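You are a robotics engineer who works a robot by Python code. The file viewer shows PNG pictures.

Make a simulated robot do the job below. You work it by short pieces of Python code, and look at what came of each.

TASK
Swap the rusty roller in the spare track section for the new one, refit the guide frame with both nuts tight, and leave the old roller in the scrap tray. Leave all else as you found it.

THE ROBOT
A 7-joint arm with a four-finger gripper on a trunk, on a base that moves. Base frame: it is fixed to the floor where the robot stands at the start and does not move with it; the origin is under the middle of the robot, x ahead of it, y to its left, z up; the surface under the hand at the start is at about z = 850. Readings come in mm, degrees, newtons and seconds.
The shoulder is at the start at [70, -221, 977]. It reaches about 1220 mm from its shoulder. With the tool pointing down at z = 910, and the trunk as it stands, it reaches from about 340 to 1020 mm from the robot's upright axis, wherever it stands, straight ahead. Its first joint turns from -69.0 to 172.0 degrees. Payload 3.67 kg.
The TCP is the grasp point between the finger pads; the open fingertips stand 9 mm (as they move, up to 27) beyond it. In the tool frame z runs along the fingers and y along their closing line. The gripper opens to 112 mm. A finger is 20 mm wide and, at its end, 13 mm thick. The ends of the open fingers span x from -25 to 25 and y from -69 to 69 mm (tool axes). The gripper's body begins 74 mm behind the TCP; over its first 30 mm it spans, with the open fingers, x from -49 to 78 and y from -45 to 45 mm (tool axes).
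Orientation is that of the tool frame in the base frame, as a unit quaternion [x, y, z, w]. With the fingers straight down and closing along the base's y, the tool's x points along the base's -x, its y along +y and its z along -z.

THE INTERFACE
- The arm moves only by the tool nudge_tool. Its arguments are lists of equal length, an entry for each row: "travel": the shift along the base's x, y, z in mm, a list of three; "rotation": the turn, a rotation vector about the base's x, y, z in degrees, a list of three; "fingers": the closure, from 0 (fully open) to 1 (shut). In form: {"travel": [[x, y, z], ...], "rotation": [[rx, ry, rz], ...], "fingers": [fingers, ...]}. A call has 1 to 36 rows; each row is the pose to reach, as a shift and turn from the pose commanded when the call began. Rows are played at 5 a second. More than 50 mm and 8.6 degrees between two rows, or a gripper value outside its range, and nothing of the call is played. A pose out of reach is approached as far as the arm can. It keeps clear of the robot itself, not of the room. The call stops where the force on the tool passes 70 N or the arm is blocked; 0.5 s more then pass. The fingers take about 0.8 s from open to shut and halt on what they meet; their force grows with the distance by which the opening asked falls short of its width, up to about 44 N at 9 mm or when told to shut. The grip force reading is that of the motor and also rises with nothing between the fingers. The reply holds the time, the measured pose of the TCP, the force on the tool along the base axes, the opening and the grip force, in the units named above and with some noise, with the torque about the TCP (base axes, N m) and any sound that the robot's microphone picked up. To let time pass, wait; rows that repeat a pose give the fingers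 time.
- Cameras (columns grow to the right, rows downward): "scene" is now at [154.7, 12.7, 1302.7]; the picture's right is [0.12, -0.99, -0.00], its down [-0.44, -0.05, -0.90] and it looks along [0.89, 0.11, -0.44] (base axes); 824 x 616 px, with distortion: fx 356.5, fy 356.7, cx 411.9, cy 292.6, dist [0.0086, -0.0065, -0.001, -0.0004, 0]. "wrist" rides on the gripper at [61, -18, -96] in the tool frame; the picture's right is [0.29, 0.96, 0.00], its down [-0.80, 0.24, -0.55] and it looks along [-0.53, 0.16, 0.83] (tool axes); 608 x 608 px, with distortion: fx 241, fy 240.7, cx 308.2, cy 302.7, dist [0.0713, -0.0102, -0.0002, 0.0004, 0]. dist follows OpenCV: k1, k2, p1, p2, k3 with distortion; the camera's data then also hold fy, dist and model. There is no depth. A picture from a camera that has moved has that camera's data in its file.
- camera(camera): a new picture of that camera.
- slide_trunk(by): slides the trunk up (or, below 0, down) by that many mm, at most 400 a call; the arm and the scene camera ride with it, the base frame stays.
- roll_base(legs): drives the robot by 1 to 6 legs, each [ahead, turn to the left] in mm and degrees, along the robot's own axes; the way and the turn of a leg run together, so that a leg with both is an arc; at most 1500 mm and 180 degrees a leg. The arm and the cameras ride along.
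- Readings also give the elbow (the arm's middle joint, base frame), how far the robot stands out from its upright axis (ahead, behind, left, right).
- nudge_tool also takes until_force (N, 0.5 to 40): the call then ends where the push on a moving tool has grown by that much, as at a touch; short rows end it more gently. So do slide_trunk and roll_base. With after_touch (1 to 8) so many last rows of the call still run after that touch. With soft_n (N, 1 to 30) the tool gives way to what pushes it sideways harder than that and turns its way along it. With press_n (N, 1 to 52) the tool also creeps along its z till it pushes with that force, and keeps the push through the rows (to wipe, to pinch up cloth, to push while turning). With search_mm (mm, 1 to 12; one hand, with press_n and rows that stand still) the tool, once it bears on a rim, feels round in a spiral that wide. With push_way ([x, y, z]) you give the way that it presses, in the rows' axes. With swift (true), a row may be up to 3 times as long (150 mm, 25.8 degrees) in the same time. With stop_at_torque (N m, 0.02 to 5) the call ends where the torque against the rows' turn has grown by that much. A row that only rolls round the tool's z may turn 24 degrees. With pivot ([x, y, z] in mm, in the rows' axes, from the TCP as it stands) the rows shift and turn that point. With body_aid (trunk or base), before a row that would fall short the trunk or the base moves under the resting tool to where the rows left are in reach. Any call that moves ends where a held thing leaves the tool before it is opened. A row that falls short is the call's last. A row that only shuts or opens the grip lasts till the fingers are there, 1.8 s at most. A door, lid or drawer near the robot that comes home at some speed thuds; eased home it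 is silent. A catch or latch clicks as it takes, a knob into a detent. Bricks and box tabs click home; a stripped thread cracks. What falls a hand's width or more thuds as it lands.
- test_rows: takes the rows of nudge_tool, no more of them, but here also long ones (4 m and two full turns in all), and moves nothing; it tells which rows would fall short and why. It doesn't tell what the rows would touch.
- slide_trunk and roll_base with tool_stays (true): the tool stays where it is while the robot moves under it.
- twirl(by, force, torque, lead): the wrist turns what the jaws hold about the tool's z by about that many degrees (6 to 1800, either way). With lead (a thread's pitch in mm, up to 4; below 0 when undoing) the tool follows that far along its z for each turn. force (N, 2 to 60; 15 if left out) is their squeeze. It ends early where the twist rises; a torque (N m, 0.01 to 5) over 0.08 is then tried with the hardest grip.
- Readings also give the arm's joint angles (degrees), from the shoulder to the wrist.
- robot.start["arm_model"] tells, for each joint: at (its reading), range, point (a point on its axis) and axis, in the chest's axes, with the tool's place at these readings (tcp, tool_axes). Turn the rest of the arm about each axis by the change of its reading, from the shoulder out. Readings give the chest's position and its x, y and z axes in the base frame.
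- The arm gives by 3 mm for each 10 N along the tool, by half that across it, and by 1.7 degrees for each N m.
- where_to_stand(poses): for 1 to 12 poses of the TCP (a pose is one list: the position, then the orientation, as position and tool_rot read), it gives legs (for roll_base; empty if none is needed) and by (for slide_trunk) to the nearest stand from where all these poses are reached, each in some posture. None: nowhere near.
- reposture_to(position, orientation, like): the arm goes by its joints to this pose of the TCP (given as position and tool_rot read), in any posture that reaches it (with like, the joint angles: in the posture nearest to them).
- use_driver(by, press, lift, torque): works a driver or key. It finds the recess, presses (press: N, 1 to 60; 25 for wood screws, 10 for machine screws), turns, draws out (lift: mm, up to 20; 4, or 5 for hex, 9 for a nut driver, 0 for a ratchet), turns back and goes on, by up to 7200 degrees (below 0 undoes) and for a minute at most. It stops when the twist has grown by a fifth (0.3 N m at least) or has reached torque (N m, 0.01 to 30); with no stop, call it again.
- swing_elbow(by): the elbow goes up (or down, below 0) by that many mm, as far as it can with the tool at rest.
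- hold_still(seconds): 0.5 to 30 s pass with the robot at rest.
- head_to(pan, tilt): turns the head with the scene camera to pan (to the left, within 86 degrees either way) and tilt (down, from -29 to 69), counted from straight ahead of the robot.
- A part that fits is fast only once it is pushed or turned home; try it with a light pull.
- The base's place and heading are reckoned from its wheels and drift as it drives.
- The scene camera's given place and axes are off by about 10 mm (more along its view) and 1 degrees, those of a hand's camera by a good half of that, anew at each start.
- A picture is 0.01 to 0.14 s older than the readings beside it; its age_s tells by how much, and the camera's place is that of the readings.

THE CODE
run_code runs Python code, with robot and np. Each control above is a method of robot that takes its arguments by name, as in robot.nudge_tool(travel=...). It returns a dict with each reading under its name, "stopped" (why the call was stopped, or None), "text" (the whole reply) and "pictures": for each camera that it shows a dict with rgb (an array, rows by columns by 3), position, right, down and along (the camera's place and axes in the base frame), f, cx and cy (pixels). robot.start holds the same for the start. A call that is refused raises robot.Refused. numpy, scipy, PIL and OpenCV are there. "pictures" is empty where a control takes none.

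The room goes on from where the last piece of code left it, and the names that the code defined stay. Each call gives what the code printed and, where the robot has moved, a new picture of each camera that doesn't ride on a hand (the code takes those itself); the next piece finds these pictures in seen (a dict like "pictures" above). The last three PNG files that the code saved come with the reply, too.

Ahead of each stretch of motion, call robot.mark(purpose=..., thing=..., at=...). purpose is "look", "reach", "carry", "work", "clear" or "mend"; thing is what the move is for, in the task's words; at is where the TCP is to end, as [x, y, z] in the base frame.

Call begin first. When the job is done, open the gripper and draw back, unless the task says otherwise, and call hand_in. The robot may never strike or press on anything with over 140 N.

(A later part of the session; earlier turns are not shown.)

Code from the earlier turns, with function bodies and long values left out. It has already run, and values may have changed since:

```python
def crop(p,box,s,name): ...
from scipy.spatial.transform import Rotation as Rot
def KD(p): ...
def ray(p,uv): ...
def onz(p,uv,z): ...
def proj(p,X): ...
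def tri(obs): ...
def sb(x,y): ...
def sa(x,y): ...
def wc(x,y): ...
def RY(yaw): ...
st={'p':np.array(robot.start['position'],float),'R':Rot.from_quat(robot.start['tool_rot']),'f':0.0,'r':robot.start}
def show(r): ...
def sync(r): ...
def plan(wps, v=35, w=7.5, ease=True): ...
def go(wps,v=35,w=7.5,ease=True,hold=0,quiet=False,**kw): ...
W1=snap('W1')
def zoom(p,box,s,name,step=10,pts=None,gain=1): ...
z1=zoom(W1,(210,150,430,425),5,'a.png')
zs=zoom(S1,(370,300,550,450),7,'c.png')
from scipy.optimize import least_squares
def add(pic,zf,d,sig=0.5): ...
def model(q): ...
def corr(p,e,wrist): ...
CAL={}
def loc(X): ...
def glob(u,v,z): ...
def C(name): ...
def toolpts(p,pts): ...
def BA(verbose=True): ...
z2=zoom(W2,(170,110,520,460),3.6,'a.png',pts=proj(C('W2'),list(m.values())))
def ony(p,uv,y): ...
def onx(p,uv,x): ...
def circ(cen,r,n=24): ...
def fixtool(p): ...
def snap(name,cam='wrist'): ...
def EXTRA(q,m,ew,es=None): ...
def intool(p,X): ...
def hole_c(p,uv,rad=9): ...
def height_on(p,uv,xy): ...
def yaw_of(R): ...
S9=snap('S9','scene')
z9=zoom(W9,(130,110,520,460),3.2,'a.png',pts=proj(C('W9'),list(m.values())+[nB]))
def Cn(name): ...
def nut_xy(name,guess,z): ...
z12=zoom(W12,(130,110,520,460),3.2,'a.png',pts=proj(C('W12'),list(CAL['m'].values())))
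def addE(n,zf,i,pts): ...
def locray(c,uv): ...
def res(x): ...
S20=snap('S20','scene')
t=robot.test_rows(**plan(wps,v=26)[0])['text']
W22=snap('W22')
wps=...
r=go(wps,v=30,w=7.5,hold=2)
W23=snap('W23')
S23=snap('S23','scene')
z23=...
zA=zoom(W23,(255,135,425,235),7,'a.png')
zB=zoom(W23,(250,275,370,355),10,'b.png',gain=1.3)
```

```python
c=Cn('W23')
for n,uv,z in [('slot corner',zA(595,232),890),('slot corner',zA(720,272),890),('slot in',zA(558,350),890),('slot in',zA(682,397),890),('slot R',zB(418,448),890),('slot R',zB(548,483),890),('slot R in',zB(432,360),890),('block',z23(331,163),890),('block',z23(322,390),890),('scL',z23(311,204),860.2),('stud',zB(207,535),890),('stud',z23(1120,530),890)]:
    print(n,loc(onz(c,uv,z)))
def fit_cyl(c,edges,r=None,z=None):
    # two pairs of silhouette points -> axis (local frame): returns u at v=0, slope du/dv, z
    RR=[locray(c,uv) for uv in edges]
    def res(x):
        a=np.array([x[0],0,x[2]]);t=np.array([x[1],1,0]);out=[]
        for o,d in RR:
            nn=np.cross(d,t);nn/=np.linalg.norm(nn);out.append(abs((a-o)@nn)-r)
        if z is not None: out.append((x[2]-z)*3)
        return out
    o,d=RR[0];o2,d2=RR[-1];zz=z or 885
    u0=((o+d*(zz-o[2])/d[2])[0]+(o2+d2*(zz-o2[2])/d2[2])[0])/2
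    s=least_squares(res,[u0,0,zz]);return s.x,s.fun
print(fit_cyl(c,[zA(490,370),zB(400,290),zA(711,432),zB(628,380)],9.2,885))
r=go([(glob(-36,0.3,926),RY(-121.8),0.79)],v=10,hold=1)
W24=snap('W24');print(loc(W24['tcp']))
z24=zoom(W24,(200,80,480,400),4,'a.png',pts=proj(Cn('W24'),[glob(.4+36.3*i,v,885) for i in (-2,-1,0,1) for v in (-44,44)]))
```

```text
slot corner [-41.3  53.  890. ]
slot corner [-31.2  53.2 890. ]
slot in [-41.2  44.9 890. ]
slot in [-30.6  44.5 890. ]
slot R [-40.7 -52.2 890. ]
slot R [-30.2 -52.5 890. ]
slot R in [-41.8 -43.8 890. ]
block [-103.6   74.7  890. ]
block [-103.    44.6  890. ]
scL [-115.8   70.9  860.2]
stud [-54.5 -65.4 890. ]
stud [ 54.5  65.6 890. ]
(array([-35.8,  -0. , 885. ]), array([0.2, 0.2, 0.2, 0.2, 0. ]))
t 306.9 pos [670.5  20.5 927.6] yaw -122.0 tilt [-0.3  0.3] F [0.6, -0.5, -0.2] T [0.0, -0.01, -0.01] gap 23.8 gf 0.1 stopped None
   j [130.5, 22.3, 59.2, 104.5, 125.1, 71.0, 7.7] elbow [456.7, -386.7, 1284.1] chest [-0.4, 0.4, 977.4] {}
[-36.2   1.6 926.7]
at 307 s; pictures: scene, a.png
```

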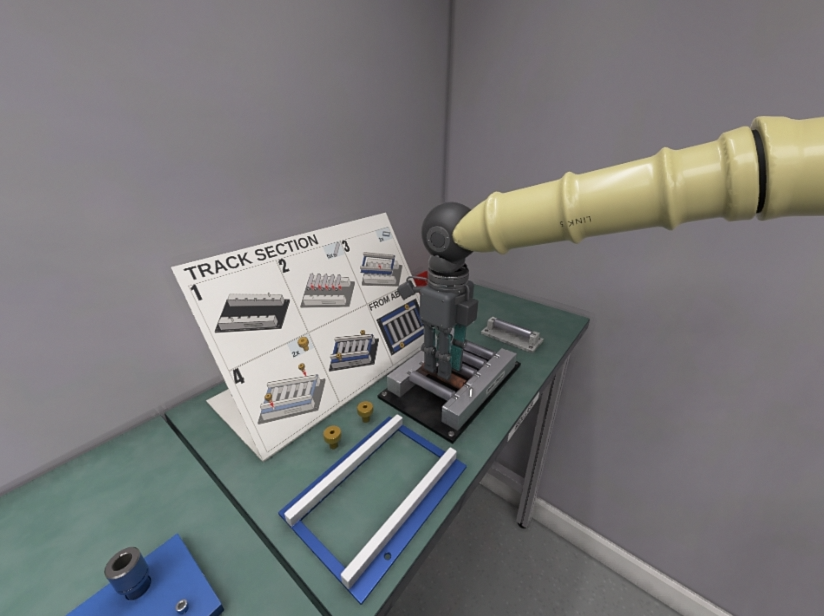

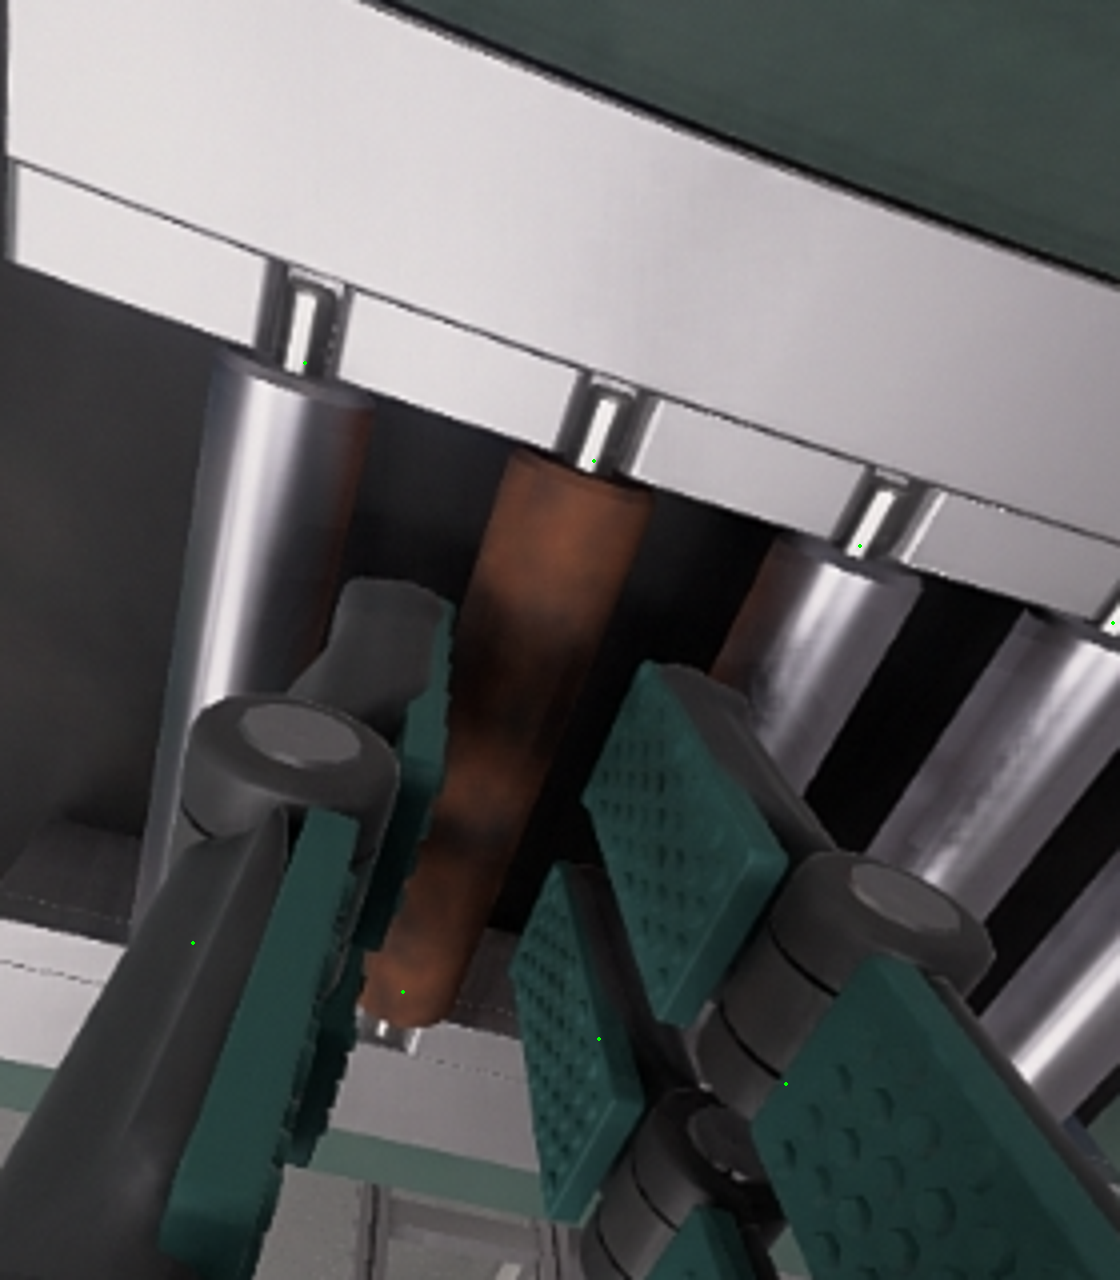

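```python
r=go([(glob(-35.8,0,904.5),RY(-121.8),0.79)],v=6,until_force=6)
if not r['stopped']:
    r=robot.nudge_tool(travel=[[0,0,0]]*3,rotation=[[0,0,0]]*3,fingers=[0.9,1,1]);st['f']=1;st['r']=r;show(r)
W25=snap('W25');print(loc(W25['tcp']))
z25=zoom(W25,(200,80,480,400),4,'a.png',pts=proj(Cn('W25'),[glob(.4+36.3*i,v,885) for i in (-2,-1,0,1) for v in (-44,44)]))
zT=zoom(S9 if False else S20,(410,260,480,320),12,'b.png',gain=1.2)
zU=zoom(W1,(340,390,450,490),8,'c.png',gain=1.3)
```

```text
t 308.2 pos [673.1  20.7 905.7] yaw -122.0 tilt [-0.3  0.3] F [0.2, 0.7, -0.1] T [0.03, 0.03, -0.02] gap 23.8 gf 0.1 stopped None
   j [129.4, 22.0, 58.4, 105.1, 123.9, 69.5, 8.3] elbow [463.2, -386.6, 1273.9] chest [-0.4, 0.3, 977.4] {}
t 309.2 pos [670.7  20.8 906.5] yaw -121.9 tilt [-0.1  0.5] F [-2.6, 0.8, 0.4] T [-0.02, 0.08, -0.01] gap 18.8 gf 44.0 stopped None
   j [129.5, 22.1, 58.4, 105.4, 123.6, 69.2, 8.5] elbow [463.8, -385.0, 1275.8] chest [-0.6, 0.3, 977.4] {'mean force': [-1.7, 0.5, 0.21]}
[-36.7   2.  904.8]
at 309 s; pictures: scene, a.png, b.png, c.png
```

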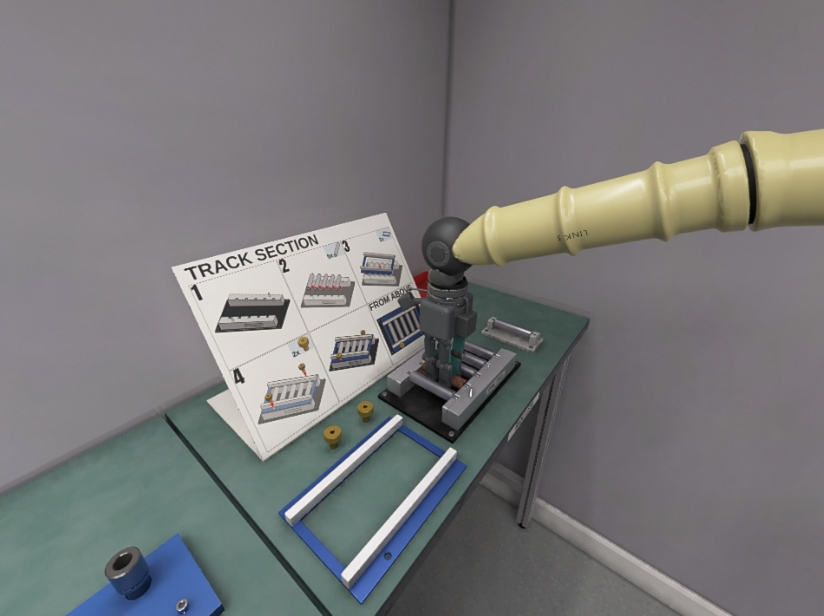

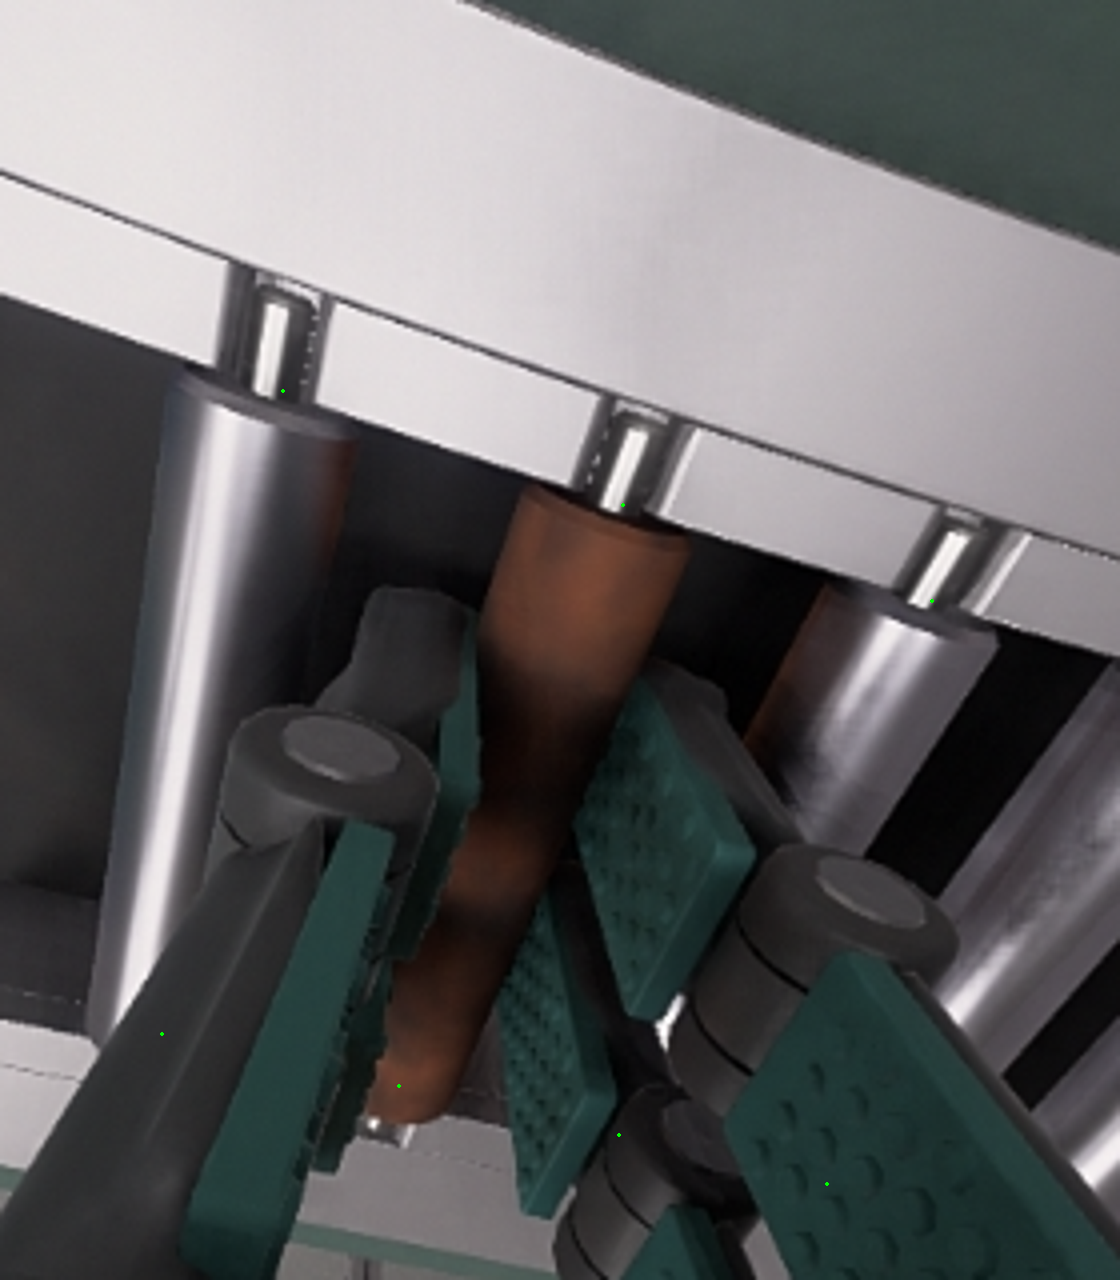

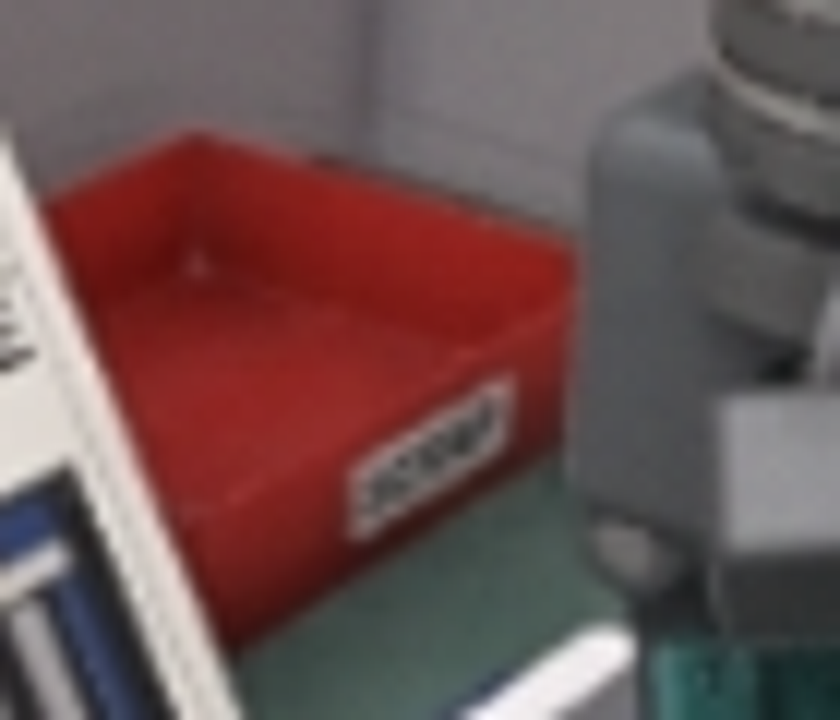

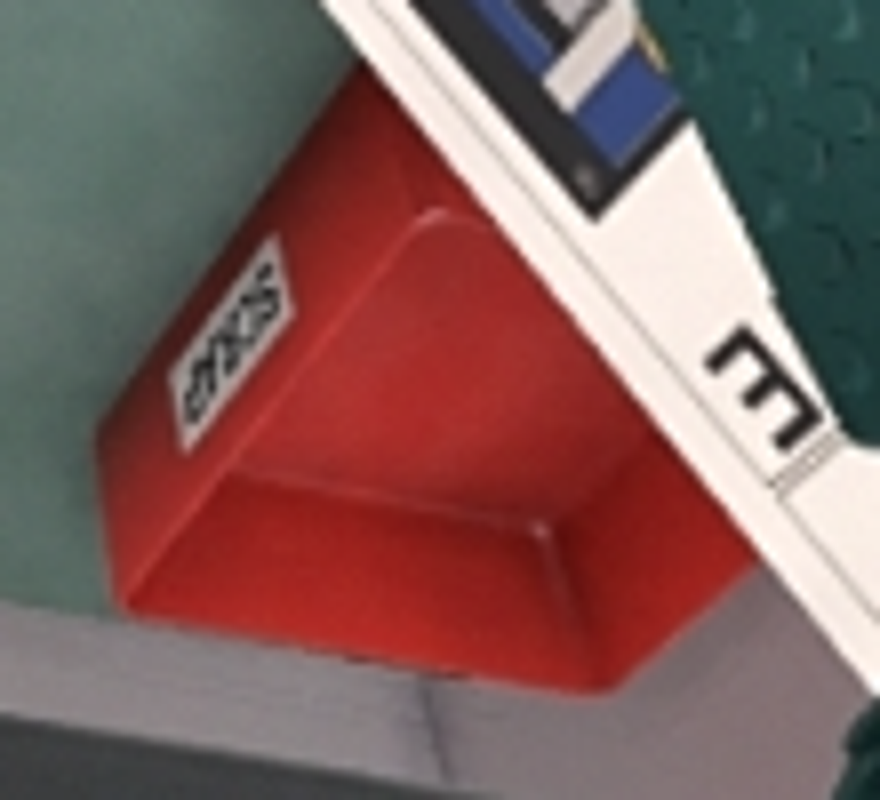

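```python
c1=C('W1');cs=C('S1');c12=C('W12');c9=C('W9')
for n,o in [('far back rim',[(c1,zU(608,695)),(cs,zT(195,130))]),('far back floor',[(c1,zU(540,527)),(cs,zT(197,262))]),('far front rim',[(c1,zU(118,606)),(cs,sb(508,160)),(c9,z9(690,1113))]),('far front bottom',[(c1,zU(96,445)),(cs,sb(507,217)),(c9,z9(678,1025))]),('near front rim',[(c1,zU(432,213)),(c12,z12(549,942))]),('label',[(c1,zU(297,313)),(c12,z12(431,972)),(cs,zT(352,478))])]:
    X,e=tri(o);print(n,loc(X),e)
print(loc(onz(c12,z12(549,848),851)),loc(onz(c1,zU(96,445),851)))
for u,v in [(255,240),(245,225),(235,220)]:
    P=glob(u,v,890);print(P,robot.test_rows(travel=[(P+[0,0,70]-st['p']).tolist(),(P-st['p']).tolist()],rotation=[[0,0,90]]*2,fingers=[1,1])['text'])
```

```text
far back rim [284.3 282.8 911.5] [0.9 0.9]
far back floor [282.7 279.2 879. ] [0.1 0.1]
far front rim [320.3 185.5 893.1] [0.6 1.3 1.2]
far front bottom [330.6 189.9 851.9] [0.5 0.6 0.3]
near front rim [169.3 194.2 883.9] [0.6 0.6]
label [219.6 189.5 876.7] [1.6 0.3 1.4]
[165.2 188.1 851. ] [333.2 191.3 851. ]
[1043.3   70.5  890. ] would fall short: row 1, 2 (row 1: the arm is stretched; short by 38.0 mm and 8.0 degrees; no clear posture reaches the last pose from here; it does with the base 100.0 mm ahead and 0.0 to the left; it does with the tool turned by [7.0, -29.0, 0.0] degrees about the base axes; with body_aid the robot looks for a place from which the rows are in reach)
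[1026.9   63.   890. ] would fall short: row 1, 2 (row 1: the arm is stretched; short by 20.0 mm and 5.0 degrees; the last pose is in reach with the trunk moved by 50.0 mm; with body_aid the robot looks for a place from which the rows are in reach)
[1015.7   64.   890. ] would fall short: row 1 (row 1: the arm is stretched; short by 10.0 mm and 2.0 degrees; another posture of the arm reaches the last pose; with body_aid the robot looks for a place from which the rows are in reach)
at 309 s; pictures: scene
```

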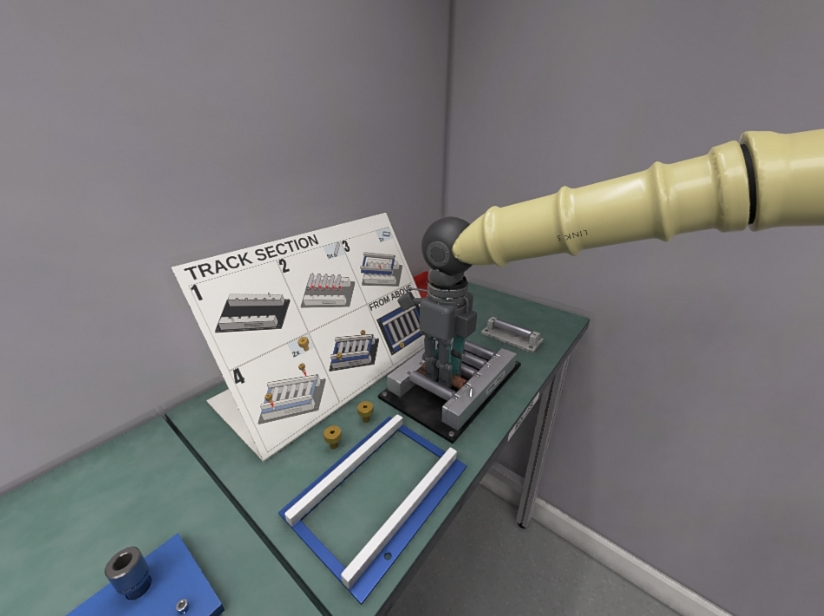

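```python
U=glob(1,0,0)-glob(0,0,0);V=glob(0,1,0)-glob(0,0,0)
def lean(a,yaw=-31.8): return Rot.from_rotvec(U*np.radians(a))*RY(yaw)
def tray_path(a):
    return [(glob(-35.8,0,935),None,1),(glob(10,5,962),RY(-112),1),(glob(170,45,965),lean(a*.3,-62),1),(glob(236,140,958),lean(a*.85,-36),1),(glob(238,224,940),lean(a),1),(glob(238,233,897),lean(a),1)]
for a in (8,10,12,15):
    rows=plan(tray_path(a),v=32)[0]
    print(a,len(rows['travel']),robot.test_rows(**rows)['text'])
```

```text
8 18 every row is in reach
10 18 every row is in reach
12 18 every row is in reach
15 19 every row is in reach
at 309 s; pictures: scene
```

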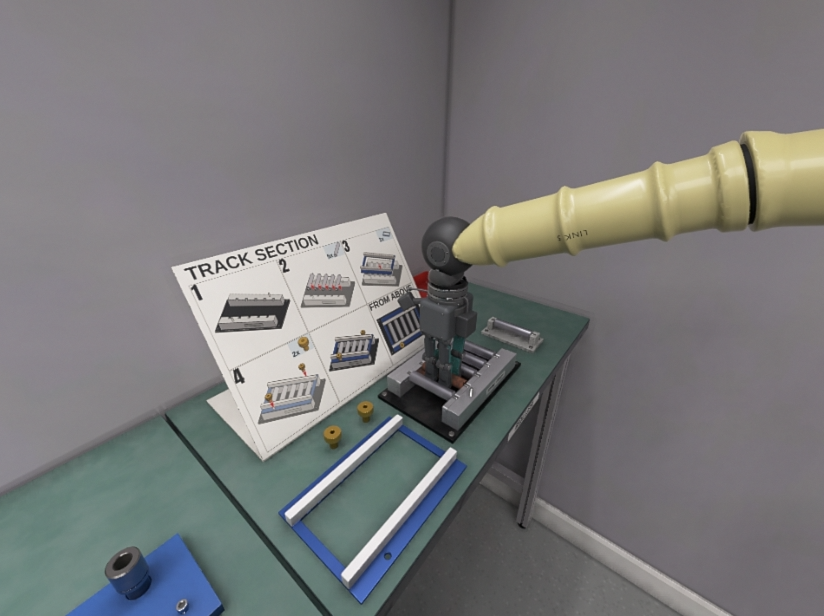

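```python
robot.mark(purpose='carry',thing='rusty roller',at=glob(238,234,884).tolist())
r=go([(glob(-36,0.3,928),None,1)],v=7,until_force=12,ease=False)
W26=snap('W26');print(loc(W26['tcp']))
z26=zoom(W26,(200,80,480,400),4,'b.png')
if not r['stopped']:
    a=12
    wps=[(glob(-34,0.3,945),None,1),(glob(15,5,964),RY(-112),1),(glob(170,45,965),lean(a*.3,-62),1),(glob(236,140,958),lean(a*.85,-36),1),(glob(238,224,935),lean(a),1)]
    r=go(wps,v=30,hold=1)
    W27=snap('W27');S27=snap('S27','scene');print(loc(W27['tcp']))
    z27=zoom(W27,(100,0,560,460),2.6,'a.png',pts=proj(Cn('W27'),[glob(u,v,886) for u in (165,333) for v in (189,305)]+[glob(238,238,853)]))
```

```text
t 310.7 pos [669.8  22.8 928.8] yaw -121.8 tilt [-0.   0.5] F [-0.3, -1.0, 0.0] T [-0.02, 0.03, -0.03] gap 18.8 gf 43.7 stopped None
   j [130.7, 22.2, 59.4, 104.7, 124.9, 70.8, 8.1] elbow [456.3, -391.1, 1285.5] chest [-0.3, 0.2, 977.4] {}
[-36.9   2.6 928.4]
t 314.4 pos [1021.7   67.6  934.1] yaw -31.7 tilt [6.1 9.9] F [-0.9, 0.0, -0.2] T [-0.01, -0.03, 0.02] gap 18.8 gf 43.9 stopped None
   j [104.9, 1.1, 75.5, 34.4, 115.2, 84.0, -116.1] elbow [574.9, -196.9, 1101.2] chest [-0.3, 0.5, 977.5] {}
[238.3 226.2 934.3]
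at 314 s; pictures: scene, b.png, a.png
```

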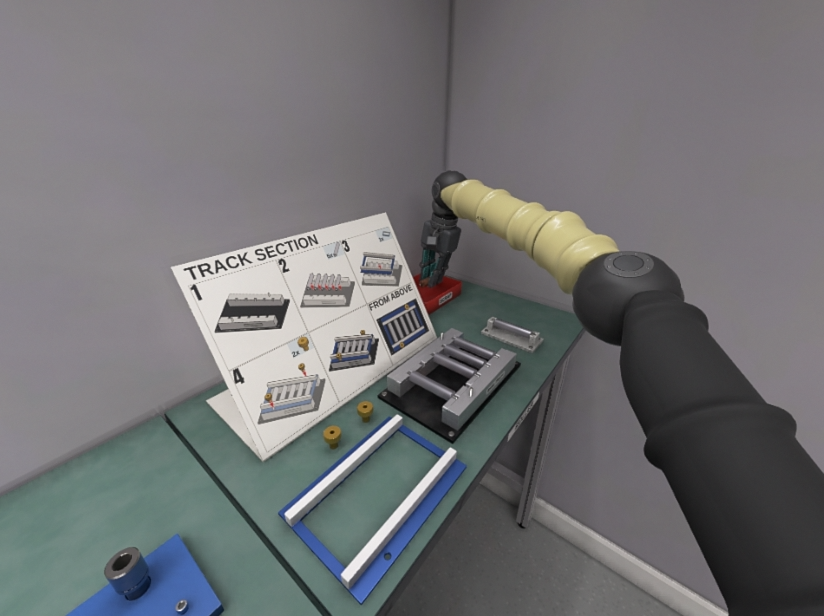

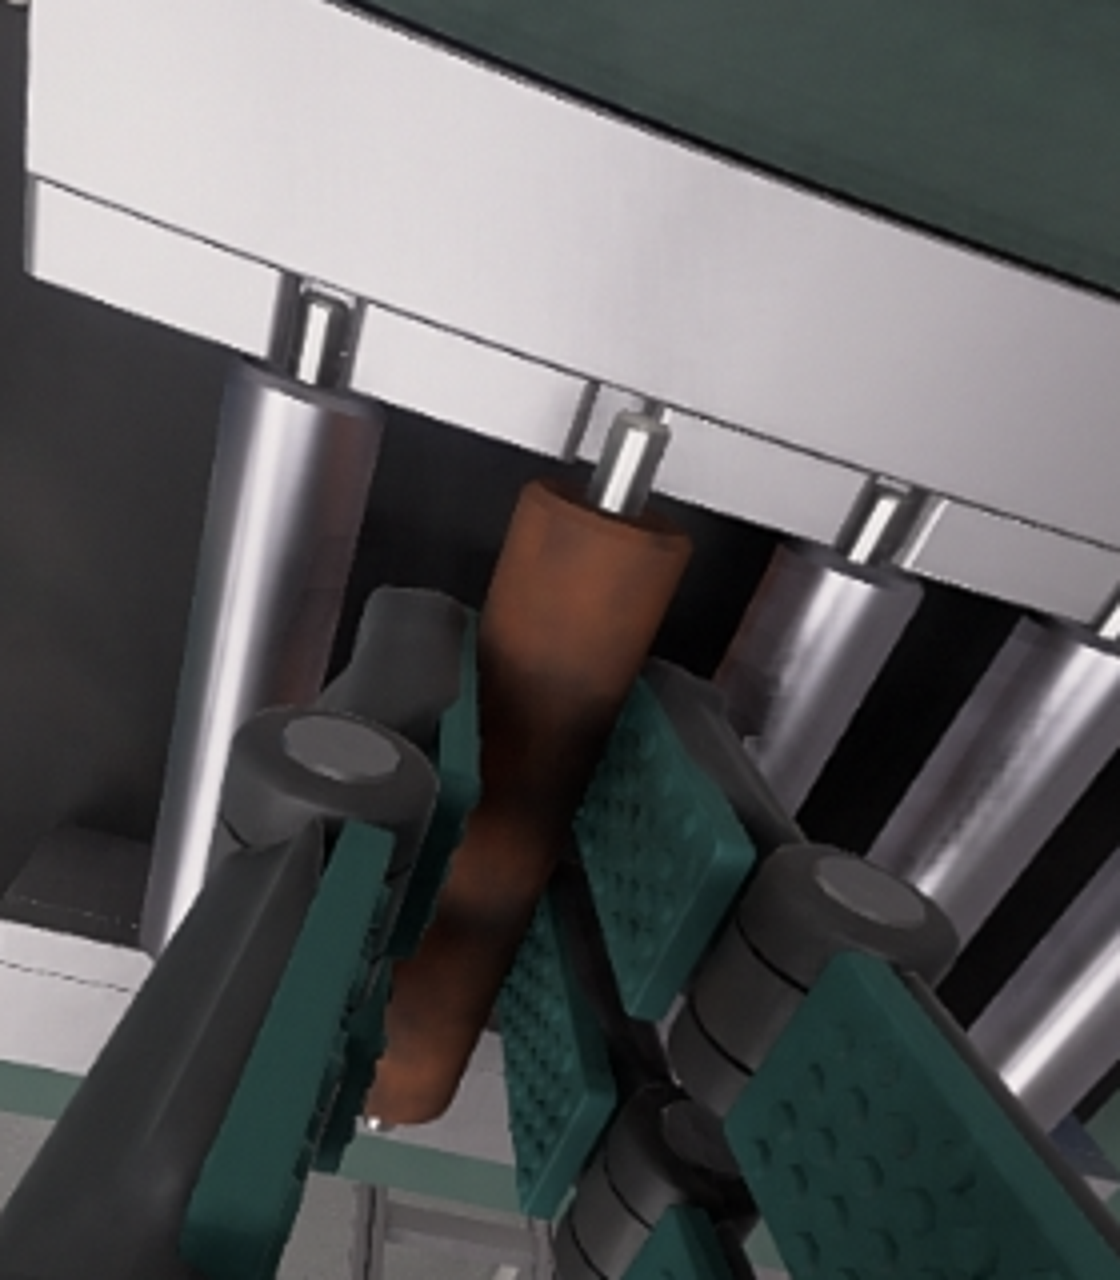

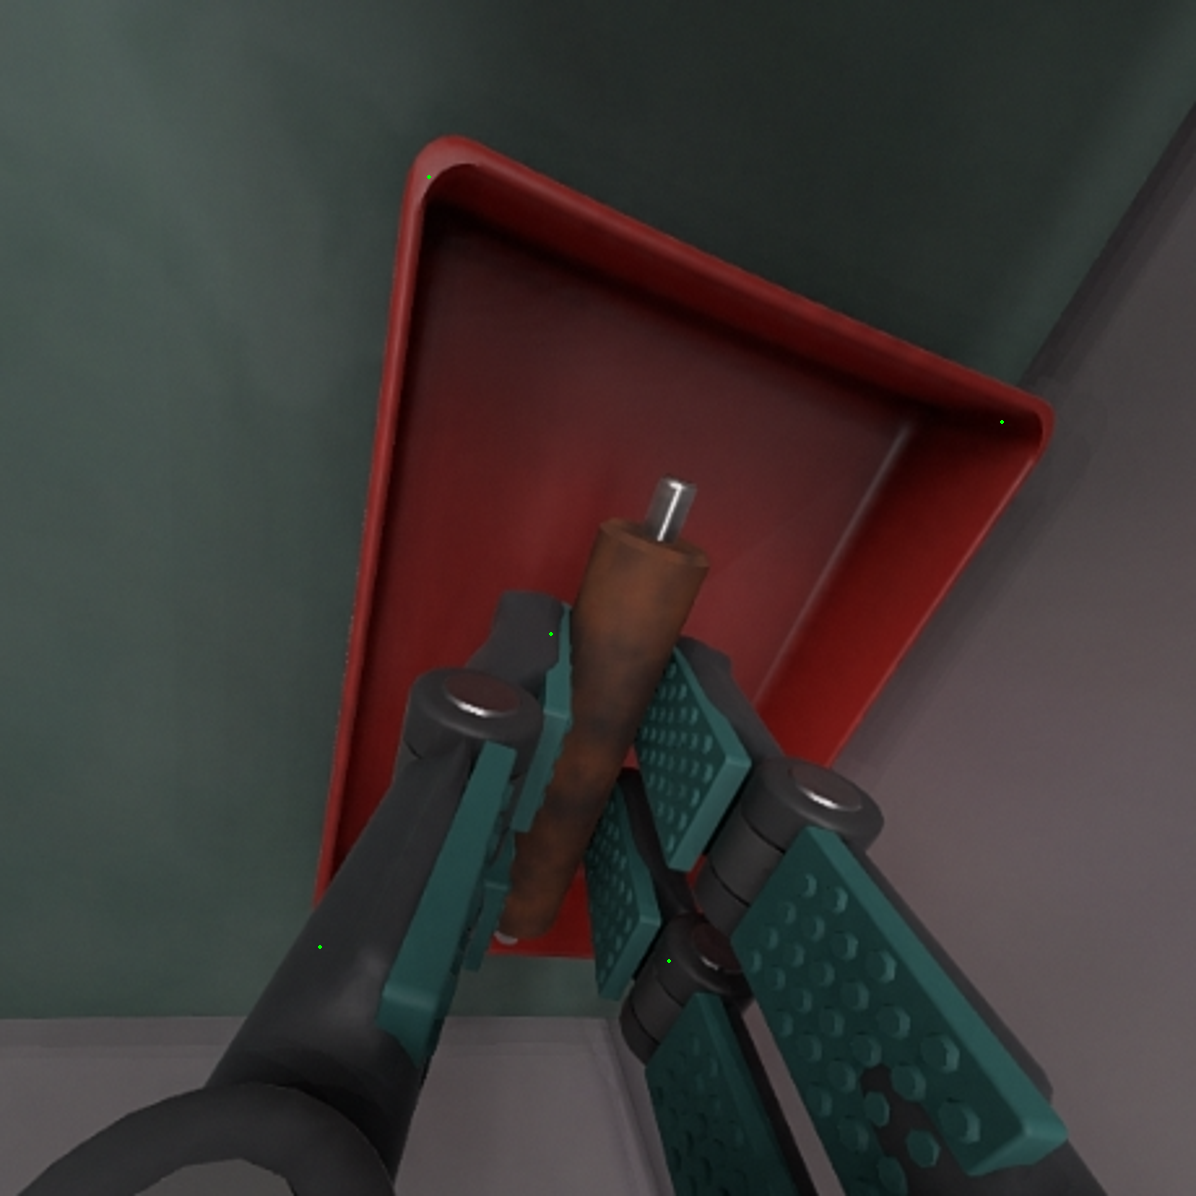

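```python
r=go([(glob(238,233,895),lean(12),1)],v=15)
r=go([(glob(238,235,876),lean(12),1)],v=3,until_force=3,ease=False)
W28=snap('W28');print(loc(W28['tcp']))
z28=zoom(W28,(100,0,560,460),2.6,'a.png')
```

```text
t 315.7 pos [1023.9   73.3  894.4] yaw -31.7 tilt [6.1 9.9] F [0.1, -0.3, -0.6] T [0.0, -0.01, -0.03] gap 18.8 gf 44.2 stopped None
   j [102.7, 1.0, 75.0, 35.2, 114.3, 81.5, -115.6] elbow [579.9, -197.9, 1080.9] chest [-0.5, 0.2, 977.5] {}
t: 317.3
position: [1027.0, 74.3, 883.9]
tool_rot: [0.272, 0.957, 0.098, 0.027]
force: [-0.8, 0.2, 0.3]
wrist_torque: [-0.03, -0.01, -0.04]
finger_gap: 18.8
grasp_force: 43.9
joint angles: [102.0, 0.8, 75.0, 34.9, 114.1, 81.0, -115.7]
elbow: [581.2, -195.5, 1073.9]
joints allow a turn about the tool's z of: [290.0, -50.0]
trunk travel left (down, up): [-425.0, 415.0]
robot x, y, heading: [-1.1, -1.7, 0.3]
stands out: [1068.0, 280.0, 300.0, 300.0]
chest position: [-0.3, 0.4, 977.4]
chest axes: [[1.0, 0.0, -0.0003], [0.0, 1.0, 0.0001], [0.0003, -0.0001, 1.0]]
head pan, tilt: [7.1, 26.3]
stopped in row 6: the force on the tool changed by as much as was asked; the commanded pose now lies on the row's line, as far along as the tool got
t 317.3 pos [1027.    74.3  883.9] yaw -31.7 tilt [6.  9.9] F [-0.8, 0.2, 0.3] T [-0.03, -0.01, -0.04] gap 18.8 gf 43.9 stopped stopped in row 6: the force on the tool changed by as much as was asked; the commanded pose now lies on the row's line, as far along as the tool got
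   j [102.0, 0.8, 75.0, 34.9, 114.1, 81.0, -115.7] elbow [581.2, -195.5, 1073.9] chest [-0.3, 0.4, 977.4] {}
[239.3 235.2 884.5]
at 317 s; pictures: scene, a.png
```

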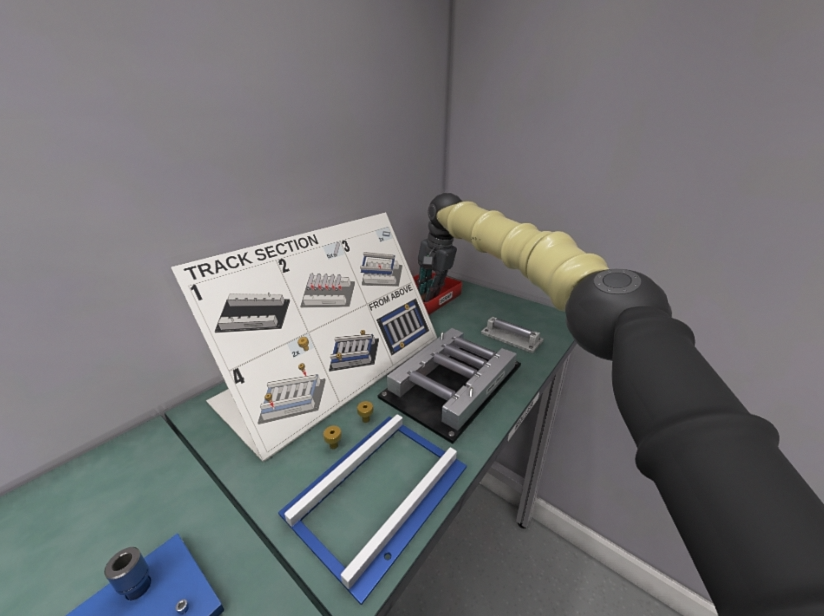

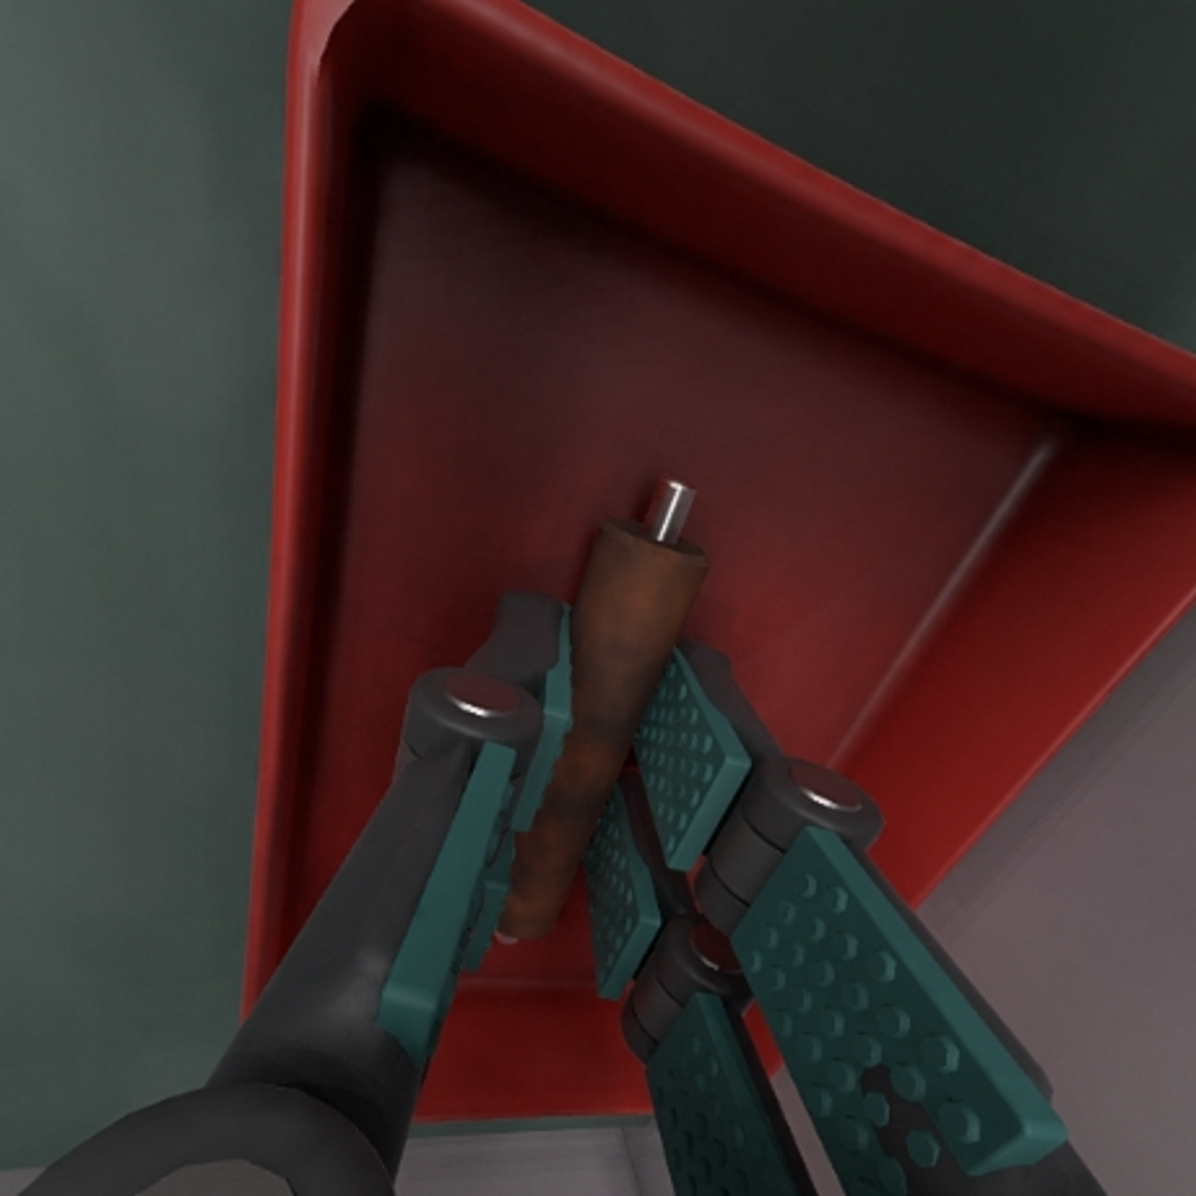

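```python
robot.mark(purpose='clear',thing='rusty roller',at=glob(238,222,940).tolist())
r=robot.nudge_tool(travel=[[0,0,0],[0,0,.7],[0,0,1.5]],rotation=[[0,0,0]]*3,fingers=[0.84,0.78,0.72]);st['f']=0.72;st['r']=r;show(r);st['p']=st['p']+[0,0,1.5]
W29=snap('W29');zoom(W29,(100,0,560,460),2,'a.png')
EE=[('W2',z2(340,1125)),('W2',z2(335,1174)),('W2',z2(545,1160)),('W2',z2(545,1204)),('W1',z1(125,1202)),('W1',z1(120,1264)),('W1',z1(380,1244)),('W1',z1(372,1302)),('S1',zs(885,141)),('S1',zs(870,195)),('S1',zs(1120,219)),('S1',zs(1105,277)),('W9',z9(90,745)),('W9',z9(75,805)),('W23',z23(1230,965)),('W23',z23(1240,1043))]
RR=[locray(C(n),uv) for n,uv in EE]
def res(x):
    a=np.array([x[0],-20,x[2]]);t=np.array([x[1],1,0]);out=[]
    for o,d in RR:
        nn=np.cross(d,t);nn/=np.linalg.norm(nn);out.append(abs((a-o)@nn)-9.3)
    return out
s=least_squares(res,[205,0,878],loss='soft_l1');print(np.round(s.x,3).tolist(),s.fun)
```

```text
t 318.5 pos [1026.8   76.6  887.1] yaw -31.9 tilt [ 6. 10.] F [-0.8, -0.2, 0.1] T [0.0, -0.02, 0.02] gap 31.9 gf 0.0 stopped None
   j [102.1, 0.8, 75.1, 34.9, 114.1, 81.1, -115.7] elbow [580.6, -192.6, 1075.4] chest [-0.4, 0.3, 977.4] {}
[215.746, -0.045, 868.514] [-3.1  0.4 -5.3  1.2  1.2 -1.5 -0.4 -0.5 -1.4  1.5 -2.1  2.4 -0.5  1.1 -1.8  0. ]
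at 319 s; pictures: scene, a.png
```

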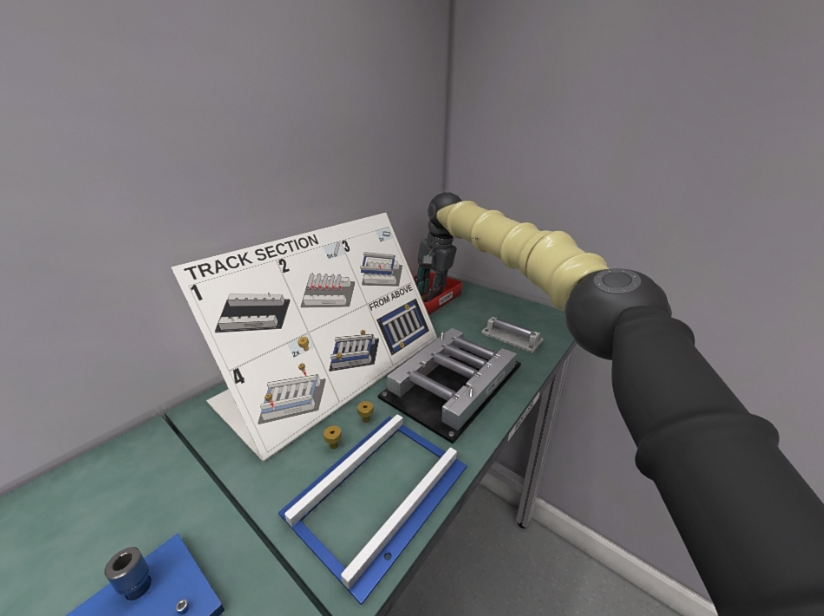

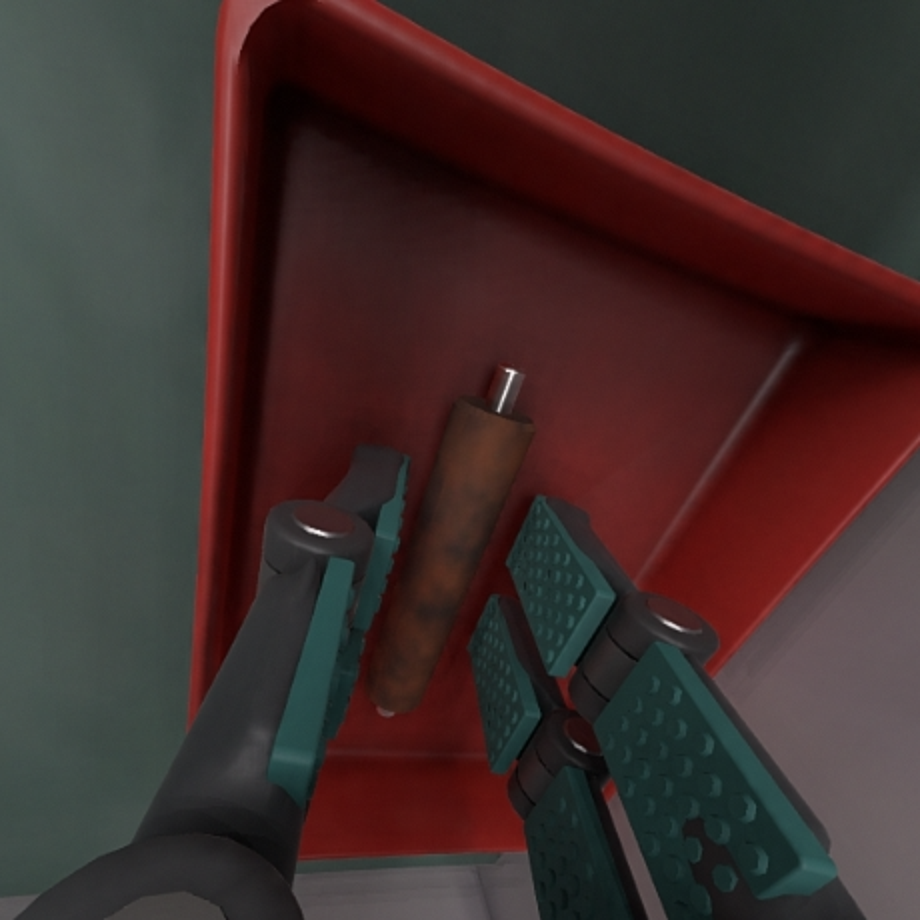

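```python
robot.mark(purpose='reach',thing='new roller',at=glob(210,-20,896).tolist())
wps=[(glob(238,227,920),lean(12),0.72),(glob(236,175,952),lean(10,-45),0.66),(glob(218,30,955),lean(2,-105),0.58),(glob(210,-20,935),RY(-121.8),0.58)]
print(robot.test_rows(**plan(wps,v=30)[0])['text'])
r=go(wps,v=30,hold=2)
W30=snap('W30');S30=snap('S30','scene');print(loc(W30['tcp']))
z30=zoom(W30,(200,80,480,400),4,'a.png',pts=proj(Cn('W30'),[CAL['m']['hR'],CAL['m']['hL']]))
zoom(S30,(400,250,560,370),6,'b.png')
```

```text
every row is in reach
t 322.0 pos [ 868.2 -125.3  934.2] yaw -121.4 tilt [0.3 0.2] F [0.1, -0.7, -1.3] T [0.0, 0.03, 0.02] gap 46.3 gf 0.0 stopped None
   j [120.0, 26.8, 60.9, 78.5, 119.0, 82.2, -15.6] elbow [494.5, -429.5, 1199.9] chest [-0.3, 0.1, 977.9] {'mean force': [-0.49, 0.1, -0.31]}
[207.7 -19.6 935.9]
at 322 s; pictures: scene, a.png, b.png
```

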